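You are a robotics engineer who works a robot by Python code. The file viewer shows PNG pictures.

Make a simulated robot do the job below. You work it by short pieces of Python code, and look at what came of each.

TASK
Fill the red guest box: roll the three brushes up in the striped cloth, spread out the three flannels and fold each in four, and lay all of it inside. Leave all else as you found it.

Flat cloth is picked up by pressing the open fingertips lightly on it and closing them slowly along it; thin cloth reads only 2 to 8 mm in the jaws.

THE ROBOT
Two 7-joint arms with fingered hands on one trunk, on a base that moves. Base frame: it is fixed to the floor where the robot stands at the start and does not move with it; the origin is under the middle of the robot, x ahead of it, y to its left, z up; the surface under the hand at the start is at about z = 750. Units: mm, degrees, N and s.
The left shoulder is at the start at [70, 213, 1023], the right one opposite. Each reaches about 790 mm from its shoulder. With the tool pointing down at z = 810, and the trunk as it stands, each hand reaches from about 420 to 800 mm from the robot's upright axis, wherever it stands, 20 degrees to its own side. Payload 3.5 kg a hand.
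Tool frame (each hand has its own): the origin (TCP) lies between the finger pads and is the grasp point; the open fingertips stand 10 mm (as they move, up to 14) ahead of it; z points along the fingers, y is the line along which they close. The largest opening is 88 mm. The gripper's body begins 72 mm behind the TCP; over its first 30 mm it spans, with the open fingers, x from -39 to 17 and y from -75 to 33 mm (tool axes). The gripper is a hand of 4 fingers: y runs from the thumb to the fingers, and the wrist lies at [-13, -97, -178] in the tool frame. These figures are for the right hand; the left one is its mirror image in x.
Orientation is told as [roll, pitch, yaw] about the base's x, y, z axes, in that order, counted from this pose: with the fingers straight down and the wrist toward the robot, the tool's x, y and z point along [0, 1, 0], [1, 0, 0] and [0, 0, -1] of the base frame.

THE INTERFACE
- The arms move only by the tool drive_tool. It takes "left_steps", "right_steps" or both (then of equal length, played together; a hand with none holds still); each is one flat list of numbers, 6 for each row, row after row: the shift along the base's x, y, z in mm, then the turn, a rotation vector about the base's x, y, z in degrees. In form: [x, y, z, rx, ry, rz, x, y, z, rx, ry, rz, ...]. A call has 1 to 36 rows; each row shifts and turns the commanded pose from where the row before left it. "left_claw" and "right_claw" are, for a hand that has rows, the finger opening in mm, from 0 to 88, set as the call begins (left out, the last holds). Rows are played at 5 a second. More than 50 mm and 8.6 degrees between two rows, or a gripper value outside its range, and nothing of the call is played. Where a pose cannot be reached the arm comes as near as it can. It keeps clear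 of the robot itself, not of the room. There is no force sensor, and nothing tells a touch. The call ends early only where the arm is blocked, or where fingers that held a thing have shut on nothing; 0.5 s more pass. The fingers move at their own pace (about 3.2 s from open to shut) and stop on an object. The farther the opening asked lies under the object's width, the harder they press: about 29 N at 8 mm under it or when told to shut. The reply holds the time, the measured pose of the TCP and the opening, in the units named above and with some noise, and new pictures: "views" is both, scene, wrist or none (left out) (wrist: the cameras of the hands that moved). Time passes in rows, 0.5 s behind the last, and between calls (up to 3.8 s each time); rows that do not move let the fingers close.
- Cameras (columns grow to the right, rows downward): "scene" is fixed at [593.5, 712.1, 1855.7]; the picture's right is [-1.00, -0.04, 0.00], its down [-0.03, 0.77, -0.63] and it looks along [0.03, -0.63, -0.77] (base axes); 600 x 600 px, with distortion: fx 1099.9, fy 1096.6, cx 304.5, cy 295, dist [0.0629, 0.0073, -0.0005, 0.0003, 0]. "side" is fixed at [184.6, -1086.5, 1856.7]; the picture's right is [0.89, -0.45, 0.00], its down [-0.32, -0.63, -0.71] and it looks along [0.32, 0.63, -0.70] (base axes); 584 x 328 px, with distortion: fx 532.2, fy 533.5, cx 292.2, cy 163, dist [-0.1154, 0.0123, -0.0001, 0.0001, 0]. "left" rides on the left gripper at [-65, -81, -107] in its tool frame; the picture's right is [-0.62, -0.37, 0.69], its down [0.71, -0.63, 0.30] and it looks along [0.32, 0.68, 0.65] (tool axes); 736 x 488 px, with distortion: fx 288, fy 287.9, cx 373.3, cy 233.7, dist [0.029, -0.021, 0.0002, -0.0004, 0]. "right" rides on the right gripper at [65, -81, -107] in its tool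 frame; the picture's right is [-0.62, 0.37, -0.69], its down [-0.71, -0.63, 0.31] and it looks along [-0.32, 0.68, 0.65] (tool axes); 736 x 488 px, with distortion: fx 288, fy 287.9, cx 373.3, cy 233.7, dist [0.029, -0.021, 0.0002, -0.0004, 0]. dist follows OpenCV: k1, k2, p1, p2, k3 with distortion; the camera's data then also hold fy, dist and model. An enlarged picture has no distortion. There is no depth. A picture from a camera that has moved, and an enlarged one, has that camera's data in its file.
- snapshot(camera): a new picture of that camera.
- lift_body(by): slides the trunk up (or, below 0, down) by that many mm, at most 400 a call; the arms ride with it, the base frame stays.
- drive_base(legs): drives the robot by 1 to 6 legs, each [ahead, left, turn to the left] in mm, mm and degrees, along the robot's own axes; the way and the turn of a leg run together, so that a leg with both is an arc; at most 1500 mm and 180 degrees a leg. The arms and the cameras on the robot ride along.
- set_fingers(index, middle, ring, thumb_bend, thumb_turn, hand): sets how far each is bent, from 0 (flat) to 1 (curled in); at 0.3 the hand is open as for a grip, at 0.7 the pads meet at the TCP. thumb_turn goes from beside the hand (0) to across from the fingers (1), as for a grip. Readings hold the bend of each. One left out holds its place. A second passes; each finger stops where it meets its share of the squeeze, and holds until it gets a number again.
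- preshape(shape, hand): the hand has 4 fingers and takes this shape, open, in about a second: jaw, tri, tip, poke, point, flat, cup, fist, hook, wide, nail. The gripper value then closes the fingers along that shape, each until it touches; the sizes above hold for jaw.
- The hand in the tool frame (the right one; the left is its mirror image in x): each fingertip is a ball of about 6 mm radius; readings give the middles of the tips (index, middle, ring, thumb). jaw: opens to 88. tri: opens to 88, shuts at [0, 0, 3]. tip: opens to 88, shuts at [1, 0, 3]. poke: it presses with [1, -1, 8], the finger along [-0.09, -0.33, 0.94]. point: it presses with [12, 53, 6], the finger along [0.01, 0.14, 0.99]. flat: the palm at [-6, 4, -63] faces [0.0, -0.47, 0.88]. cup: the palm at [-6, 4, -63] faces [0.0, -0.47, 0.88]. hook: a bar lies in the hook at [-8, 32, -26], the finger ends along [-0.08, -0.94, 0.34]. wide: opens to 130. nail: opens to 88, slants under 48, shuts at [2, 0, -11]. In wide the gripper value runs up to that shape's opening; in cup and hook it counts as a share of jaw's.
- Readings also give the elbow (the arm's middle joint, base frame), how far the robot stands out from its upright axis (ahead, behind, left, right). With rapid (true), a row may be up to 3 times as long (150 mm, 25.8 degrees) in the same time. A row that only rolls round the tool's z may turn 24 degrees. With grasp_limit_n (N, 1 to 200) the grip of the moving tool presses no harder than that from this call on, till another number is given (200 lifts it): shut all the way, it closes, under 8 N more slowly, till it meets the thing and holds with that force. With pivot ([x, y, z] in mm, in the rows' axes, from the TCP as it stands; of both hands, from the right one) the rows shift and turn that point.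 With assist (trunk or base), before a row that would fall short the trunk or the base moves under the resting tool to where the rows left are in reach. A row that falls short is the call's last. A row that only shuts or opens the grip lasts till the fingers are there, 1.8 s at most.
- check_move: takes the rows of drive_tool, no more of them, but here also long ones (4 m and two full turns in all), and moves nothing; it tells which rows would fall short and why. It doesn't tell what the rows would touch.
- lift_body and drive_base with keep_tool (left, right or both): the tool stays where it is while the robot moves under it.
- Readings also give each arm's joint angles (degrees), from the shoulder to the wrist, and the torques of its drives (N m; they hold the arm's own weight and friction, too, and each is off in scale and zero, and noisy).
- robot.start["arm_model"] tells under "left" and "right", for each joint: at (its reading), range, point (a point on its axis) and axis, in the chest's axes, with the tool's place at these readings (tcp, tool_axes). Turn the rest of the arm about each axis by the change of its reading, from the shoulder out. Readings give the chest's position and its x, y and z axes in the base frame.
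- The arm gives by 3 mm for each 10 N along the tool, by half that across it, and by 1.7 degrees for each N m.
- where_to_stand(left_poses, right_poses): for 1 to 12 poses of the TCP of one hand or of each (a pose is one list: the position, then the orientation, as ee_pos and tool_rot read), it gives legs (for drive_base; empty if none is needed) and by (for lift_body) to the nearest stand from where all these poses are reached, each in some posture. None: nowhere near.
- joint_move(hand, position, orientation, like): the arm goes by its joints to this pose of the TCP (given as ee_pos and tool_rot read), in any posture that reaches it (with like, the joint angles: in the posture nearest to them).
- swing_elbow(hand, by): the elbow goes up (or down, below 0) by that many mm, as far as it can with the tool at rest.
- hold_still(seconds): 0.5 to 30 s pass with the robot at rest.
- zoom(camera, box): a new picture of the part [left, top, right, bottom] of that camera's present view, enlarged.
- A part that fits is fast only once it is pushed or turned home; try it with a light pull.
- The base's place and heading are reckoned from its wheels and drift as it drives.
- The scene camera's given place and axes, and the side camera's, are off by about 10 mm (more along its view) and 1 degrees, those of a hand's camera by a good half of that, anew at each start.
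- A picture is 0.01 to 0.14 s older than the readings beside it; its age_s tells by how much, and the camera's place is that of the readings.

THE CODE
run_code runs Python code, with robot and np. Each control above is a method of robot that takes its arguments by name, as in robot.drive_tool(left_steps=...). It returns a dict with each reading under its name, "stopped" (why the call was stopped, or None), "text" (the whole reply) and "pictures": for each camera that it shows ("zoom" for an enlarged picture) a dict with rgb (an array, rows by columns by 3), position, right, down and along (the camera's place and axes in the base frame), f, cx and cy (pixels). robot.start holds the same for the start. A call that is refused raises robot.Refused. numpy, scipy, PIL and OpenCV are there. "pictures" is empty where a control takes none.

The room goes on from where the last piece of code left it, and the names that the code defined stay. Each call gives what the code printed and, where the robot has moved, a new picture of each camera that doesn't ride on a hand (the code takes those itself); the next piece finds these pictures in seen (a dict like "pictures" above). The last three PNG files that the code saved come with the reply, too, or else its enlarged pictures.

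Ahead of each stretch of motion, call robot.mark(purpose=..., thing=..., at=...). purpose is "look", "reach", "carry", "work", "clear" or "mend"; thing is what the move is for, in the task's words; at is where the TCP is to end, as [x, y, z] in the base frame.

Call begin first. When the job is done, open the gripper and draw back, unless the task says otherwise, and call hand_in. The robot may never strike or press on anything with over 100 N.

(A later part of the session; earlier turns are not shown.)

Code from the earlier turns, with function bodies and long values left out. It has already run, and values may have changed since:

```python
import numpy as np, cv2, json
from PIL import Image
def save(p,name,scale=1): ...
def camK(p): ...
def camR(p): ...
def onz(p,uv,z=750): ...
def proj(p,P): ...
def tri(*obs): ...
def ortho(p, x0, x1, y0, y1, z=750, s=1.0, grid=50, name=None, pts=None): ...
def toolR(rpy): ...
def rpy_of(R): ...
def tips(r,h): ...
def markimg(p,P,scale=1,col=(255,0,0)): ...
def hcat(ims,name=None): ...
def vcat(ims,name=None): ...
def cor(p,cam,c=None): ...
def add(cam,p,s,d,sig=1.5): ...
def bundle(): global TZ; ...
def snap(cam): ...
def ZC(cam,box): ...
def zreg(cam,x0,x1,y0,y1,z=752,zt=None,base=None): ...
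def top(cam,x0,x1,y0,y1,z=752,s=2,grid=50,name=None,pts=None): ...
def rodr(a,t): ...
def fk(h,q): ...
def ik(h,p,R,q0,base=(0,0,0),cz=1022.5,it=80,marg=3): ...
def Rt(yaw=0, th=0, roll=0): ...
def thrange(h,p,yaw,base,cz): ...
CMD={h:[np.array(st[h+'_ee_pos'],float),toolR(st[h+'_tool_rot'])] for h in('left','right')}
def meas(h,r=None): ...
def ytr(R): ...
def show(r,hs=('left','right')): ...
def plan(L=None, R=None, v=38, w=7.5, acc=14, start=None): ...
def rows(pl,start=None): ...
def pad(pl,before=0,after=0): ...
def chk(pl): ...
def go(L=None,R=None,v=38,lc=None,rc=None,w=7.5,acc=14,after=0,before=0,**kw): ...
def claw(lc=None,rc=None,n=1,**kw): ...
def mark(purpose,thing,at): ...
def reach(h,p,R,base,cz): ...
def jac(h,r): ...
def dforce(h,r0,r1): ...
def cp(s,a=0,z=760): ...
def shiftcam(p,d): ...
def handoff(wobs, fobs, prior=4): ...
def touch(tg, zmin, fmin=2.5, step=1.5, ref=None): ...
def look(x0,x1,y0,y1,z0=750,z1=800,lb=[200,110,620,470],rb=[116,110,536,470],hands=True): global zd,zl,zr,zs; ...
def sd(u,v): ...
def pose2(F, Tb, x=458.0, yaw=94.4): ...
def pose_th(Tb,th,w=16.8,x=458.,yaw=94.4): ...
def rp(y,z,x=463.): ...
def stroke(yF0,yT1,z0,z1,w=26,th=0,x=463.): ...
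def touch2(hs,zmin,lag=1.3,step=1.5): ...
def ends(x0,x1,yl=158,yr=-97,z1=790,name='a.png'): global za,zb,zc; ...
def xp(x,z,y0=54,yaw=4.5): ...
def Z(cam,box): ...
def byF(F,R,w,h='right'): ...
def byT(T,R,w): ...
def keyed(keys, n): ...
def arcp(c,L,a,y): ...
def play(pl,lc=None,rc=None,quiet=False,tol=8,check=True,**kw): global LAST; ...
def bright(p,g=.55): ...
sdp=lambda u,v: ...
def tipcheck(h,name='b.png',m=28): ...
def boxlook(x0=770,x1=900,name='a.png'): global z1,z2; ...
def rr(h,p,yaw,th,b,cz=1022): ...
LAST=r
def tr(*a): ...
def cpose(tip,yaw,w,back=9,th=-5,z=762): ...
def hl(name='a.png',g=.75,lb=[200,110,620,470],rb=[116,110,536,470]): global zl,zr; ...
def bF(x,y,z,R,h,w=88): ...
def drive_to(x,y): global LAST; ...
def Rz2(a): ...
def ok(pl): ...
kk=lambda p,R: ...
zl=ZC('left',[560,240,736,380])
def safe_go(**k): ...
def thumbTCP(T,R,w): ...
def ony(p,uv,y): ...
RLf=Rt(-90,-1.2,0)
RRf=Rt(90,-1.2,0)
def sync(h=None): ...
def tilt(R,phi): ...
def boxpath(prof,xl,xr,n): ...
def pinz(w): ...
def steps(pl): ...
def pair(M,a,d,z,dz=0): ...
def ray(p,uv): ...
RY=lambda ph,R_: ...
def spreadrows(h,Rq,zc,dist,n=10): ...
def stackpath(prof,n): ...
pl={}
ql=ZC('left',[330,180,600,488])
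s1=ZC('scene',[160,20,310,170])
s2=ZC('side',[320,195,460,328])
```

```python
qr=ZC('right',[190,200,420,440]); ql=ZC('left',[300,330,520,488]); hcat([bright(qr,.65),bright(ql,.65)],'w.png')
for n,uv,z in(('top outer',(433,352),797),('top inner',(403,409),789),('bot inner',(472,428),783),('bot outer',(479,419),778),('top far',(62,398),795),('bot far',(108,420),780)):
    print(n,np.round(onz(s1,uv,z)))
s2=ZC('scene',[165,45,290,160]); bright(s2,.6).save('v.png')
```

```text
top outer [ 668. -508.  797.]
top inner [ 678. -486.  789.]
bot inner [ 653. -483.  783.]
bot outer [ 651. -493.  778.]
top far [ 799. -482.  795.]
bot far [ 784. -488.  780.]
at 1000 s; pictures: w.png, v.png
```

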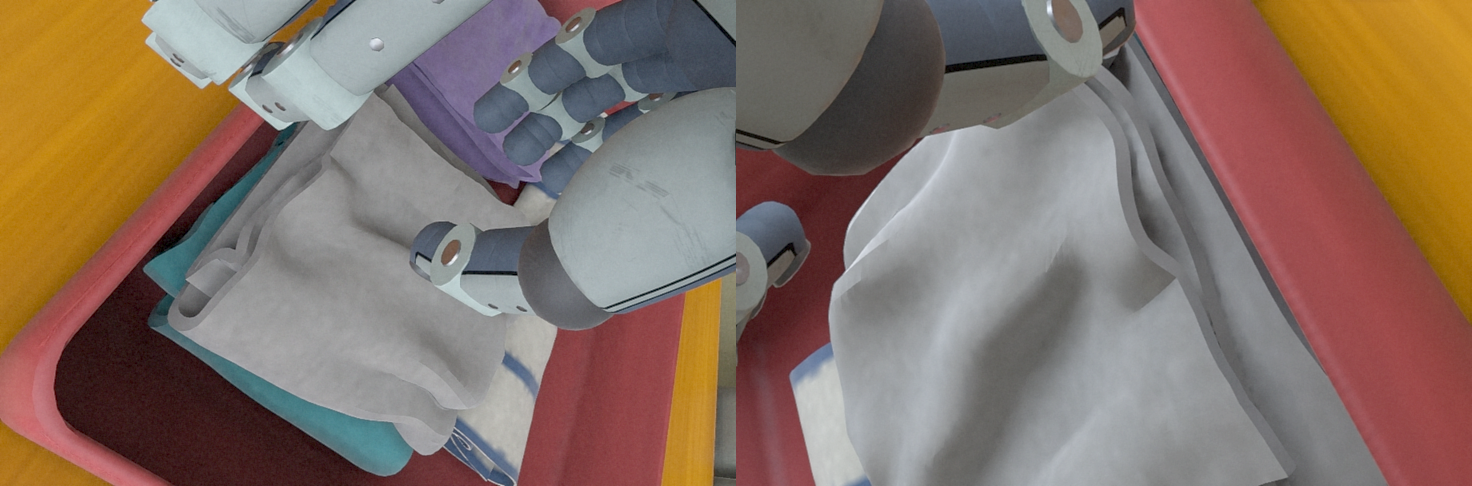

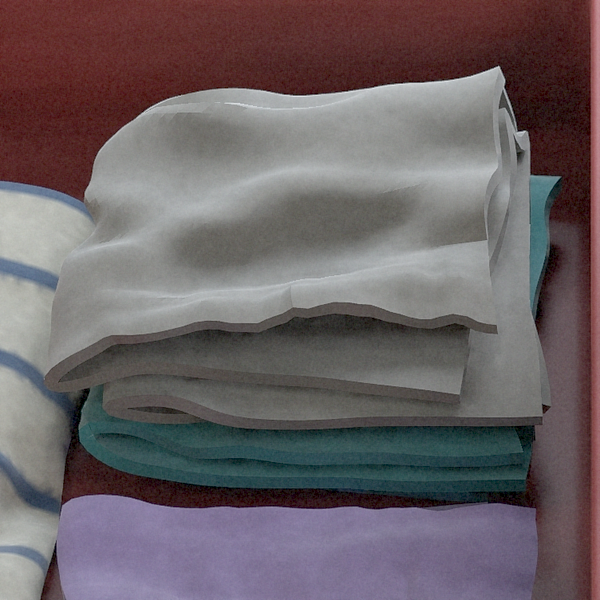

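```python
print('top outer',tr((ql,(1287-736,479)),(s2,(497,332))))
print('crest near',tr((qr,(169,322)),(s2,(500,68))))
print('hump near',tr((qr,(331,153)),(s2,(487,241))),tr((ql,(1178-736,278)),(s2,(487,241))))
print('far crest',tr((qr,(458,407)),(s2,(135,120))))
print('top far tip',tr((qr,(521,212)),(s2,(46,380))))
pLf=snap('left'); q3=ZC('left',[380,400,520,488]); bright(q3,.65).save('w.png')
```

```text
top outer (array([ 666.9, -500.4,  801.5]), [0.4, 0.4])
crest near (array([ 666. , -627.3,  797.8]), [5.1, 5.1])
hump near (array([ 670.4, -544.9,  798.3]), [1.2, 1.2]) (array([ 670.7, -539.4,  802.6]), [0.7, 0.7])
far crest (array([ 780.6, -594. ,  801.8]), [2.5, 2.5])
top far tip (array([ 792.2, -484.5,  787.4]), [10.2, 10.2])
at 1000 s; pictures: w.png
```

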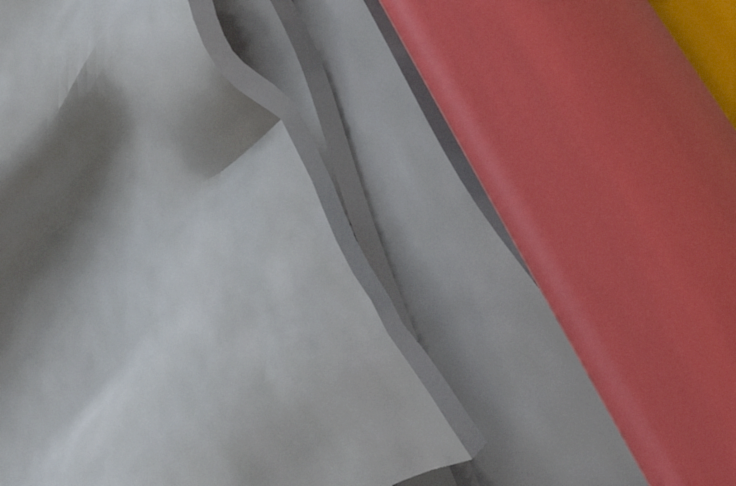

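```python
mark('clear','red guest box',[390,-400,915])
go(L=[([570,-400,915],Rt(-50,0))],R=[([600,-620,915],Rt(55,0))],lc=80,rc=80,v=24,w=6,acc=10,grasp_limit_n=200)
drive_to(-60,-462)
s1=ZC('scene',[75,20,305,250]); s2=ZC('side',[300,160,495,328]); hcat([bright(s1,.7),bright(s2,.75)],'v.png')
a=top('scene',610,930,-690,-260,z=785,s=1.8,grid=50); b=top('side',610,930,-690,-260,z=785,s=1.8,grid=50); hcat([a,b],'w.png')
st=robot.start['pictures']; hcat([st['side'],seen['side']],'x.png')
```

```text
t 1003.5 stopped: None base [124.4, -462.8, 0.0] chest [126.5, -465.3, 1022.3]
  left [ 568.8 -399.9  915. ] ytr [-50.1   0.2   0.3] err [-1.2  0.1  0. ] w 80.0 q [161, 6, 13, 123, -14, -11, -36]
  right [ 599.  -619.2  915.1] ytr [55.2  0.  -0.1] err [-1.   0.8  0.1] w 81.2 q [154, 34, 22, 115, 10, -24, -62]
t 1005.6 stopped: None base [-61.7, -463.0, -0.3] chest [-54.1, -463.7, 1022.3]
  left [ 389.3 -399.4  915. ] ytr [-50.1   0.2   0.3] err [0. 0. 0.] w 80.0 q [161, 6, 13, 122, -14, -11, -36]
  right [ 418.5 -618.2  914.5] ytr [55.2  0.  -0.1] err [0. 0. 0.] w 81.2 q [154, 34, 22, 115, 10, -24, -62]
at 1006 s; pictures: scene, side, v.png, w.png, x.png
```

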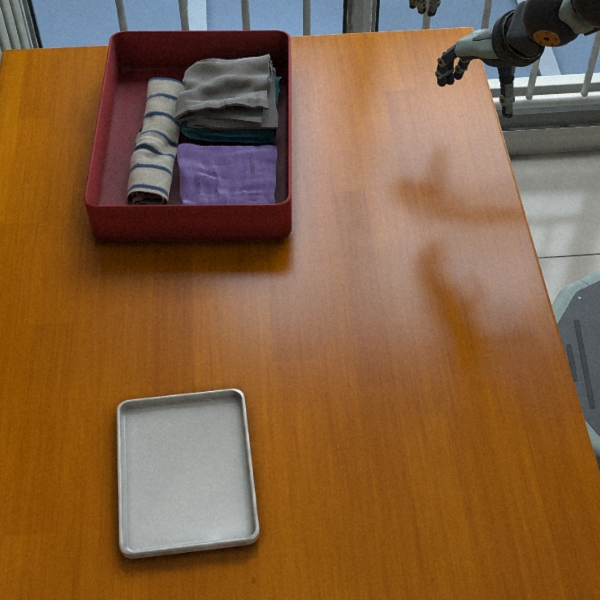

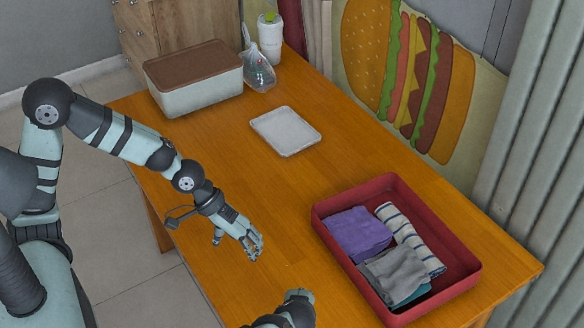

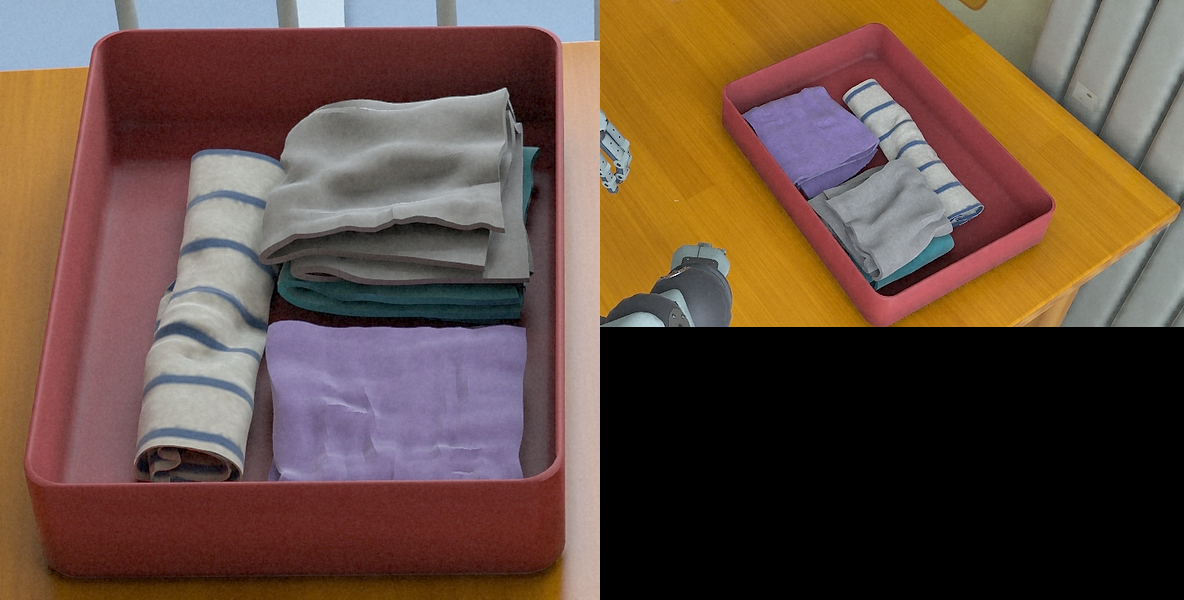

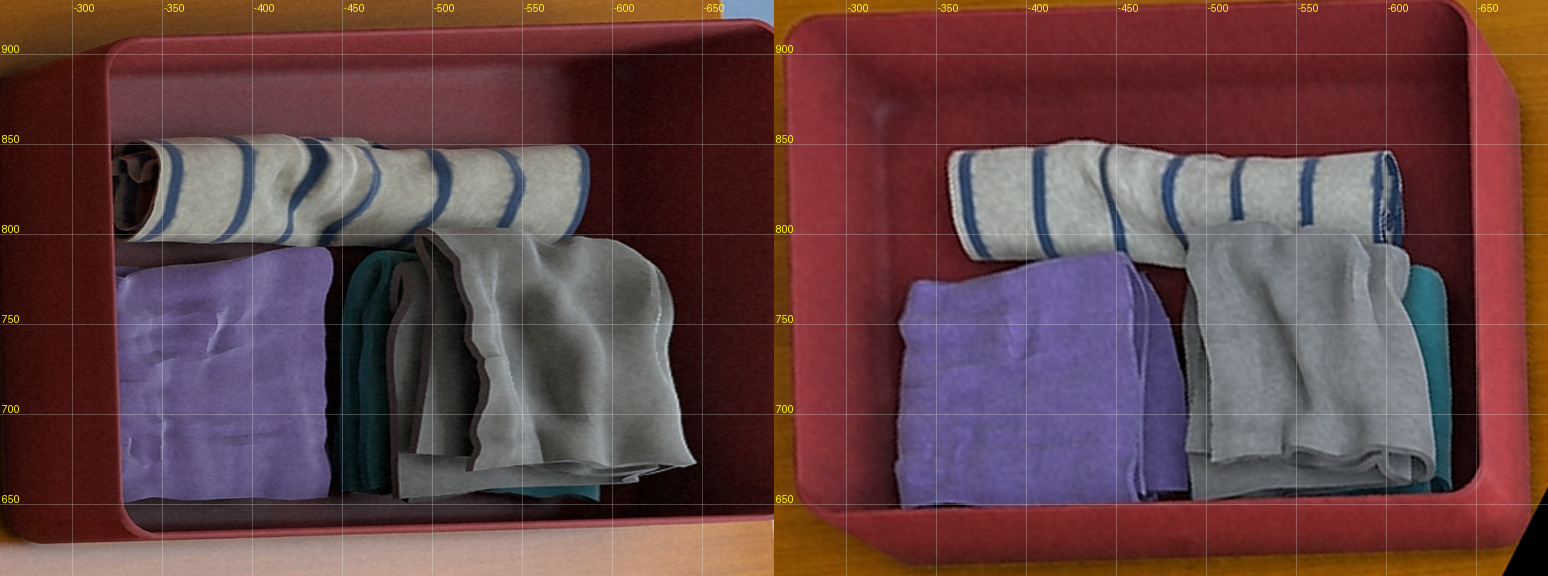

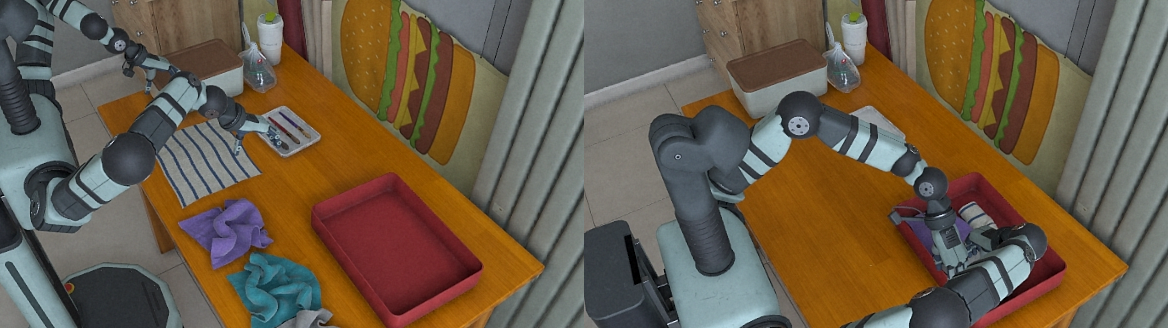

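```python
s2=ZC('side',[345,230,455,320]); s3=ZC('scene',[120,150,200,220]); hcat([bright(s2,.7),bright(s3,.7)],'v.png')
n=snap('side'); m=snap('scene')
bl=lambda a,b: Image.fromarray(((np.asarray(a['rgb']).astype(float)+np.asarray(b['rgb']).astype(float))/2).astype(np.uint8))
hcat([bl(st['side'],n),bl(st['scene'],m)],'w.png')
```

```text
at 1006 s; pictures: v.png, w.png
```

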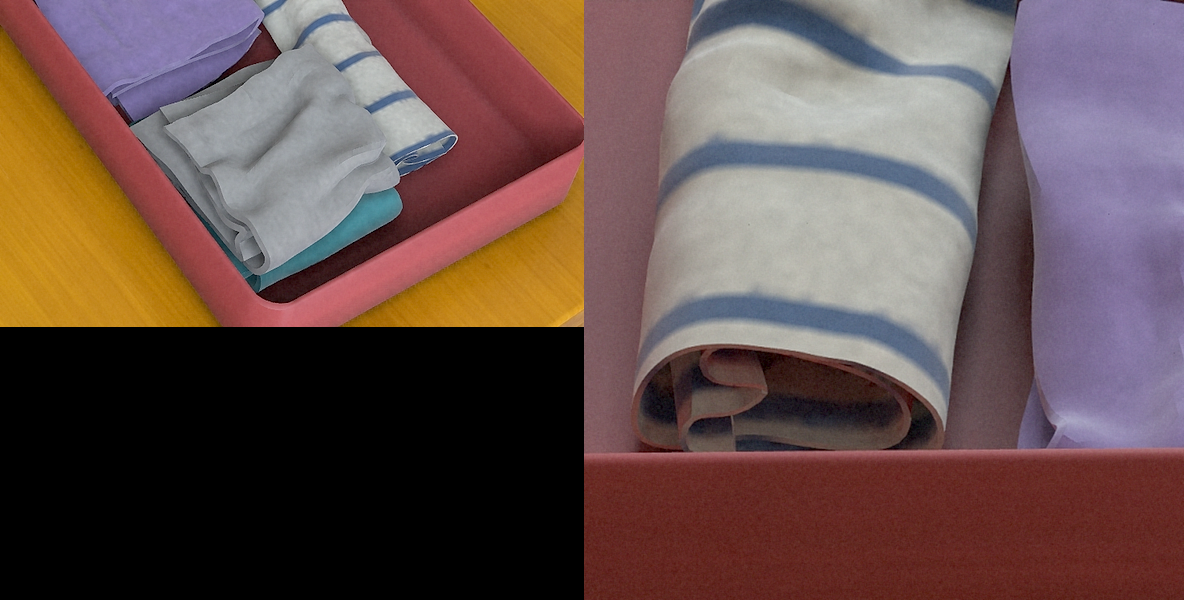

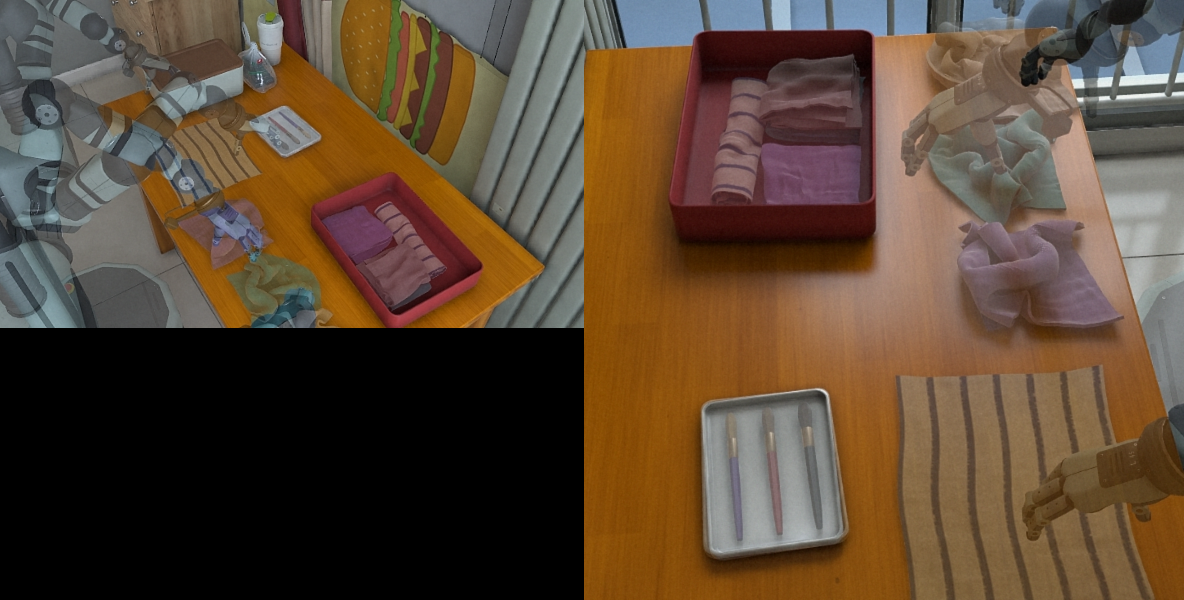

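Request:
hand_in()

```text
Handed in.
```

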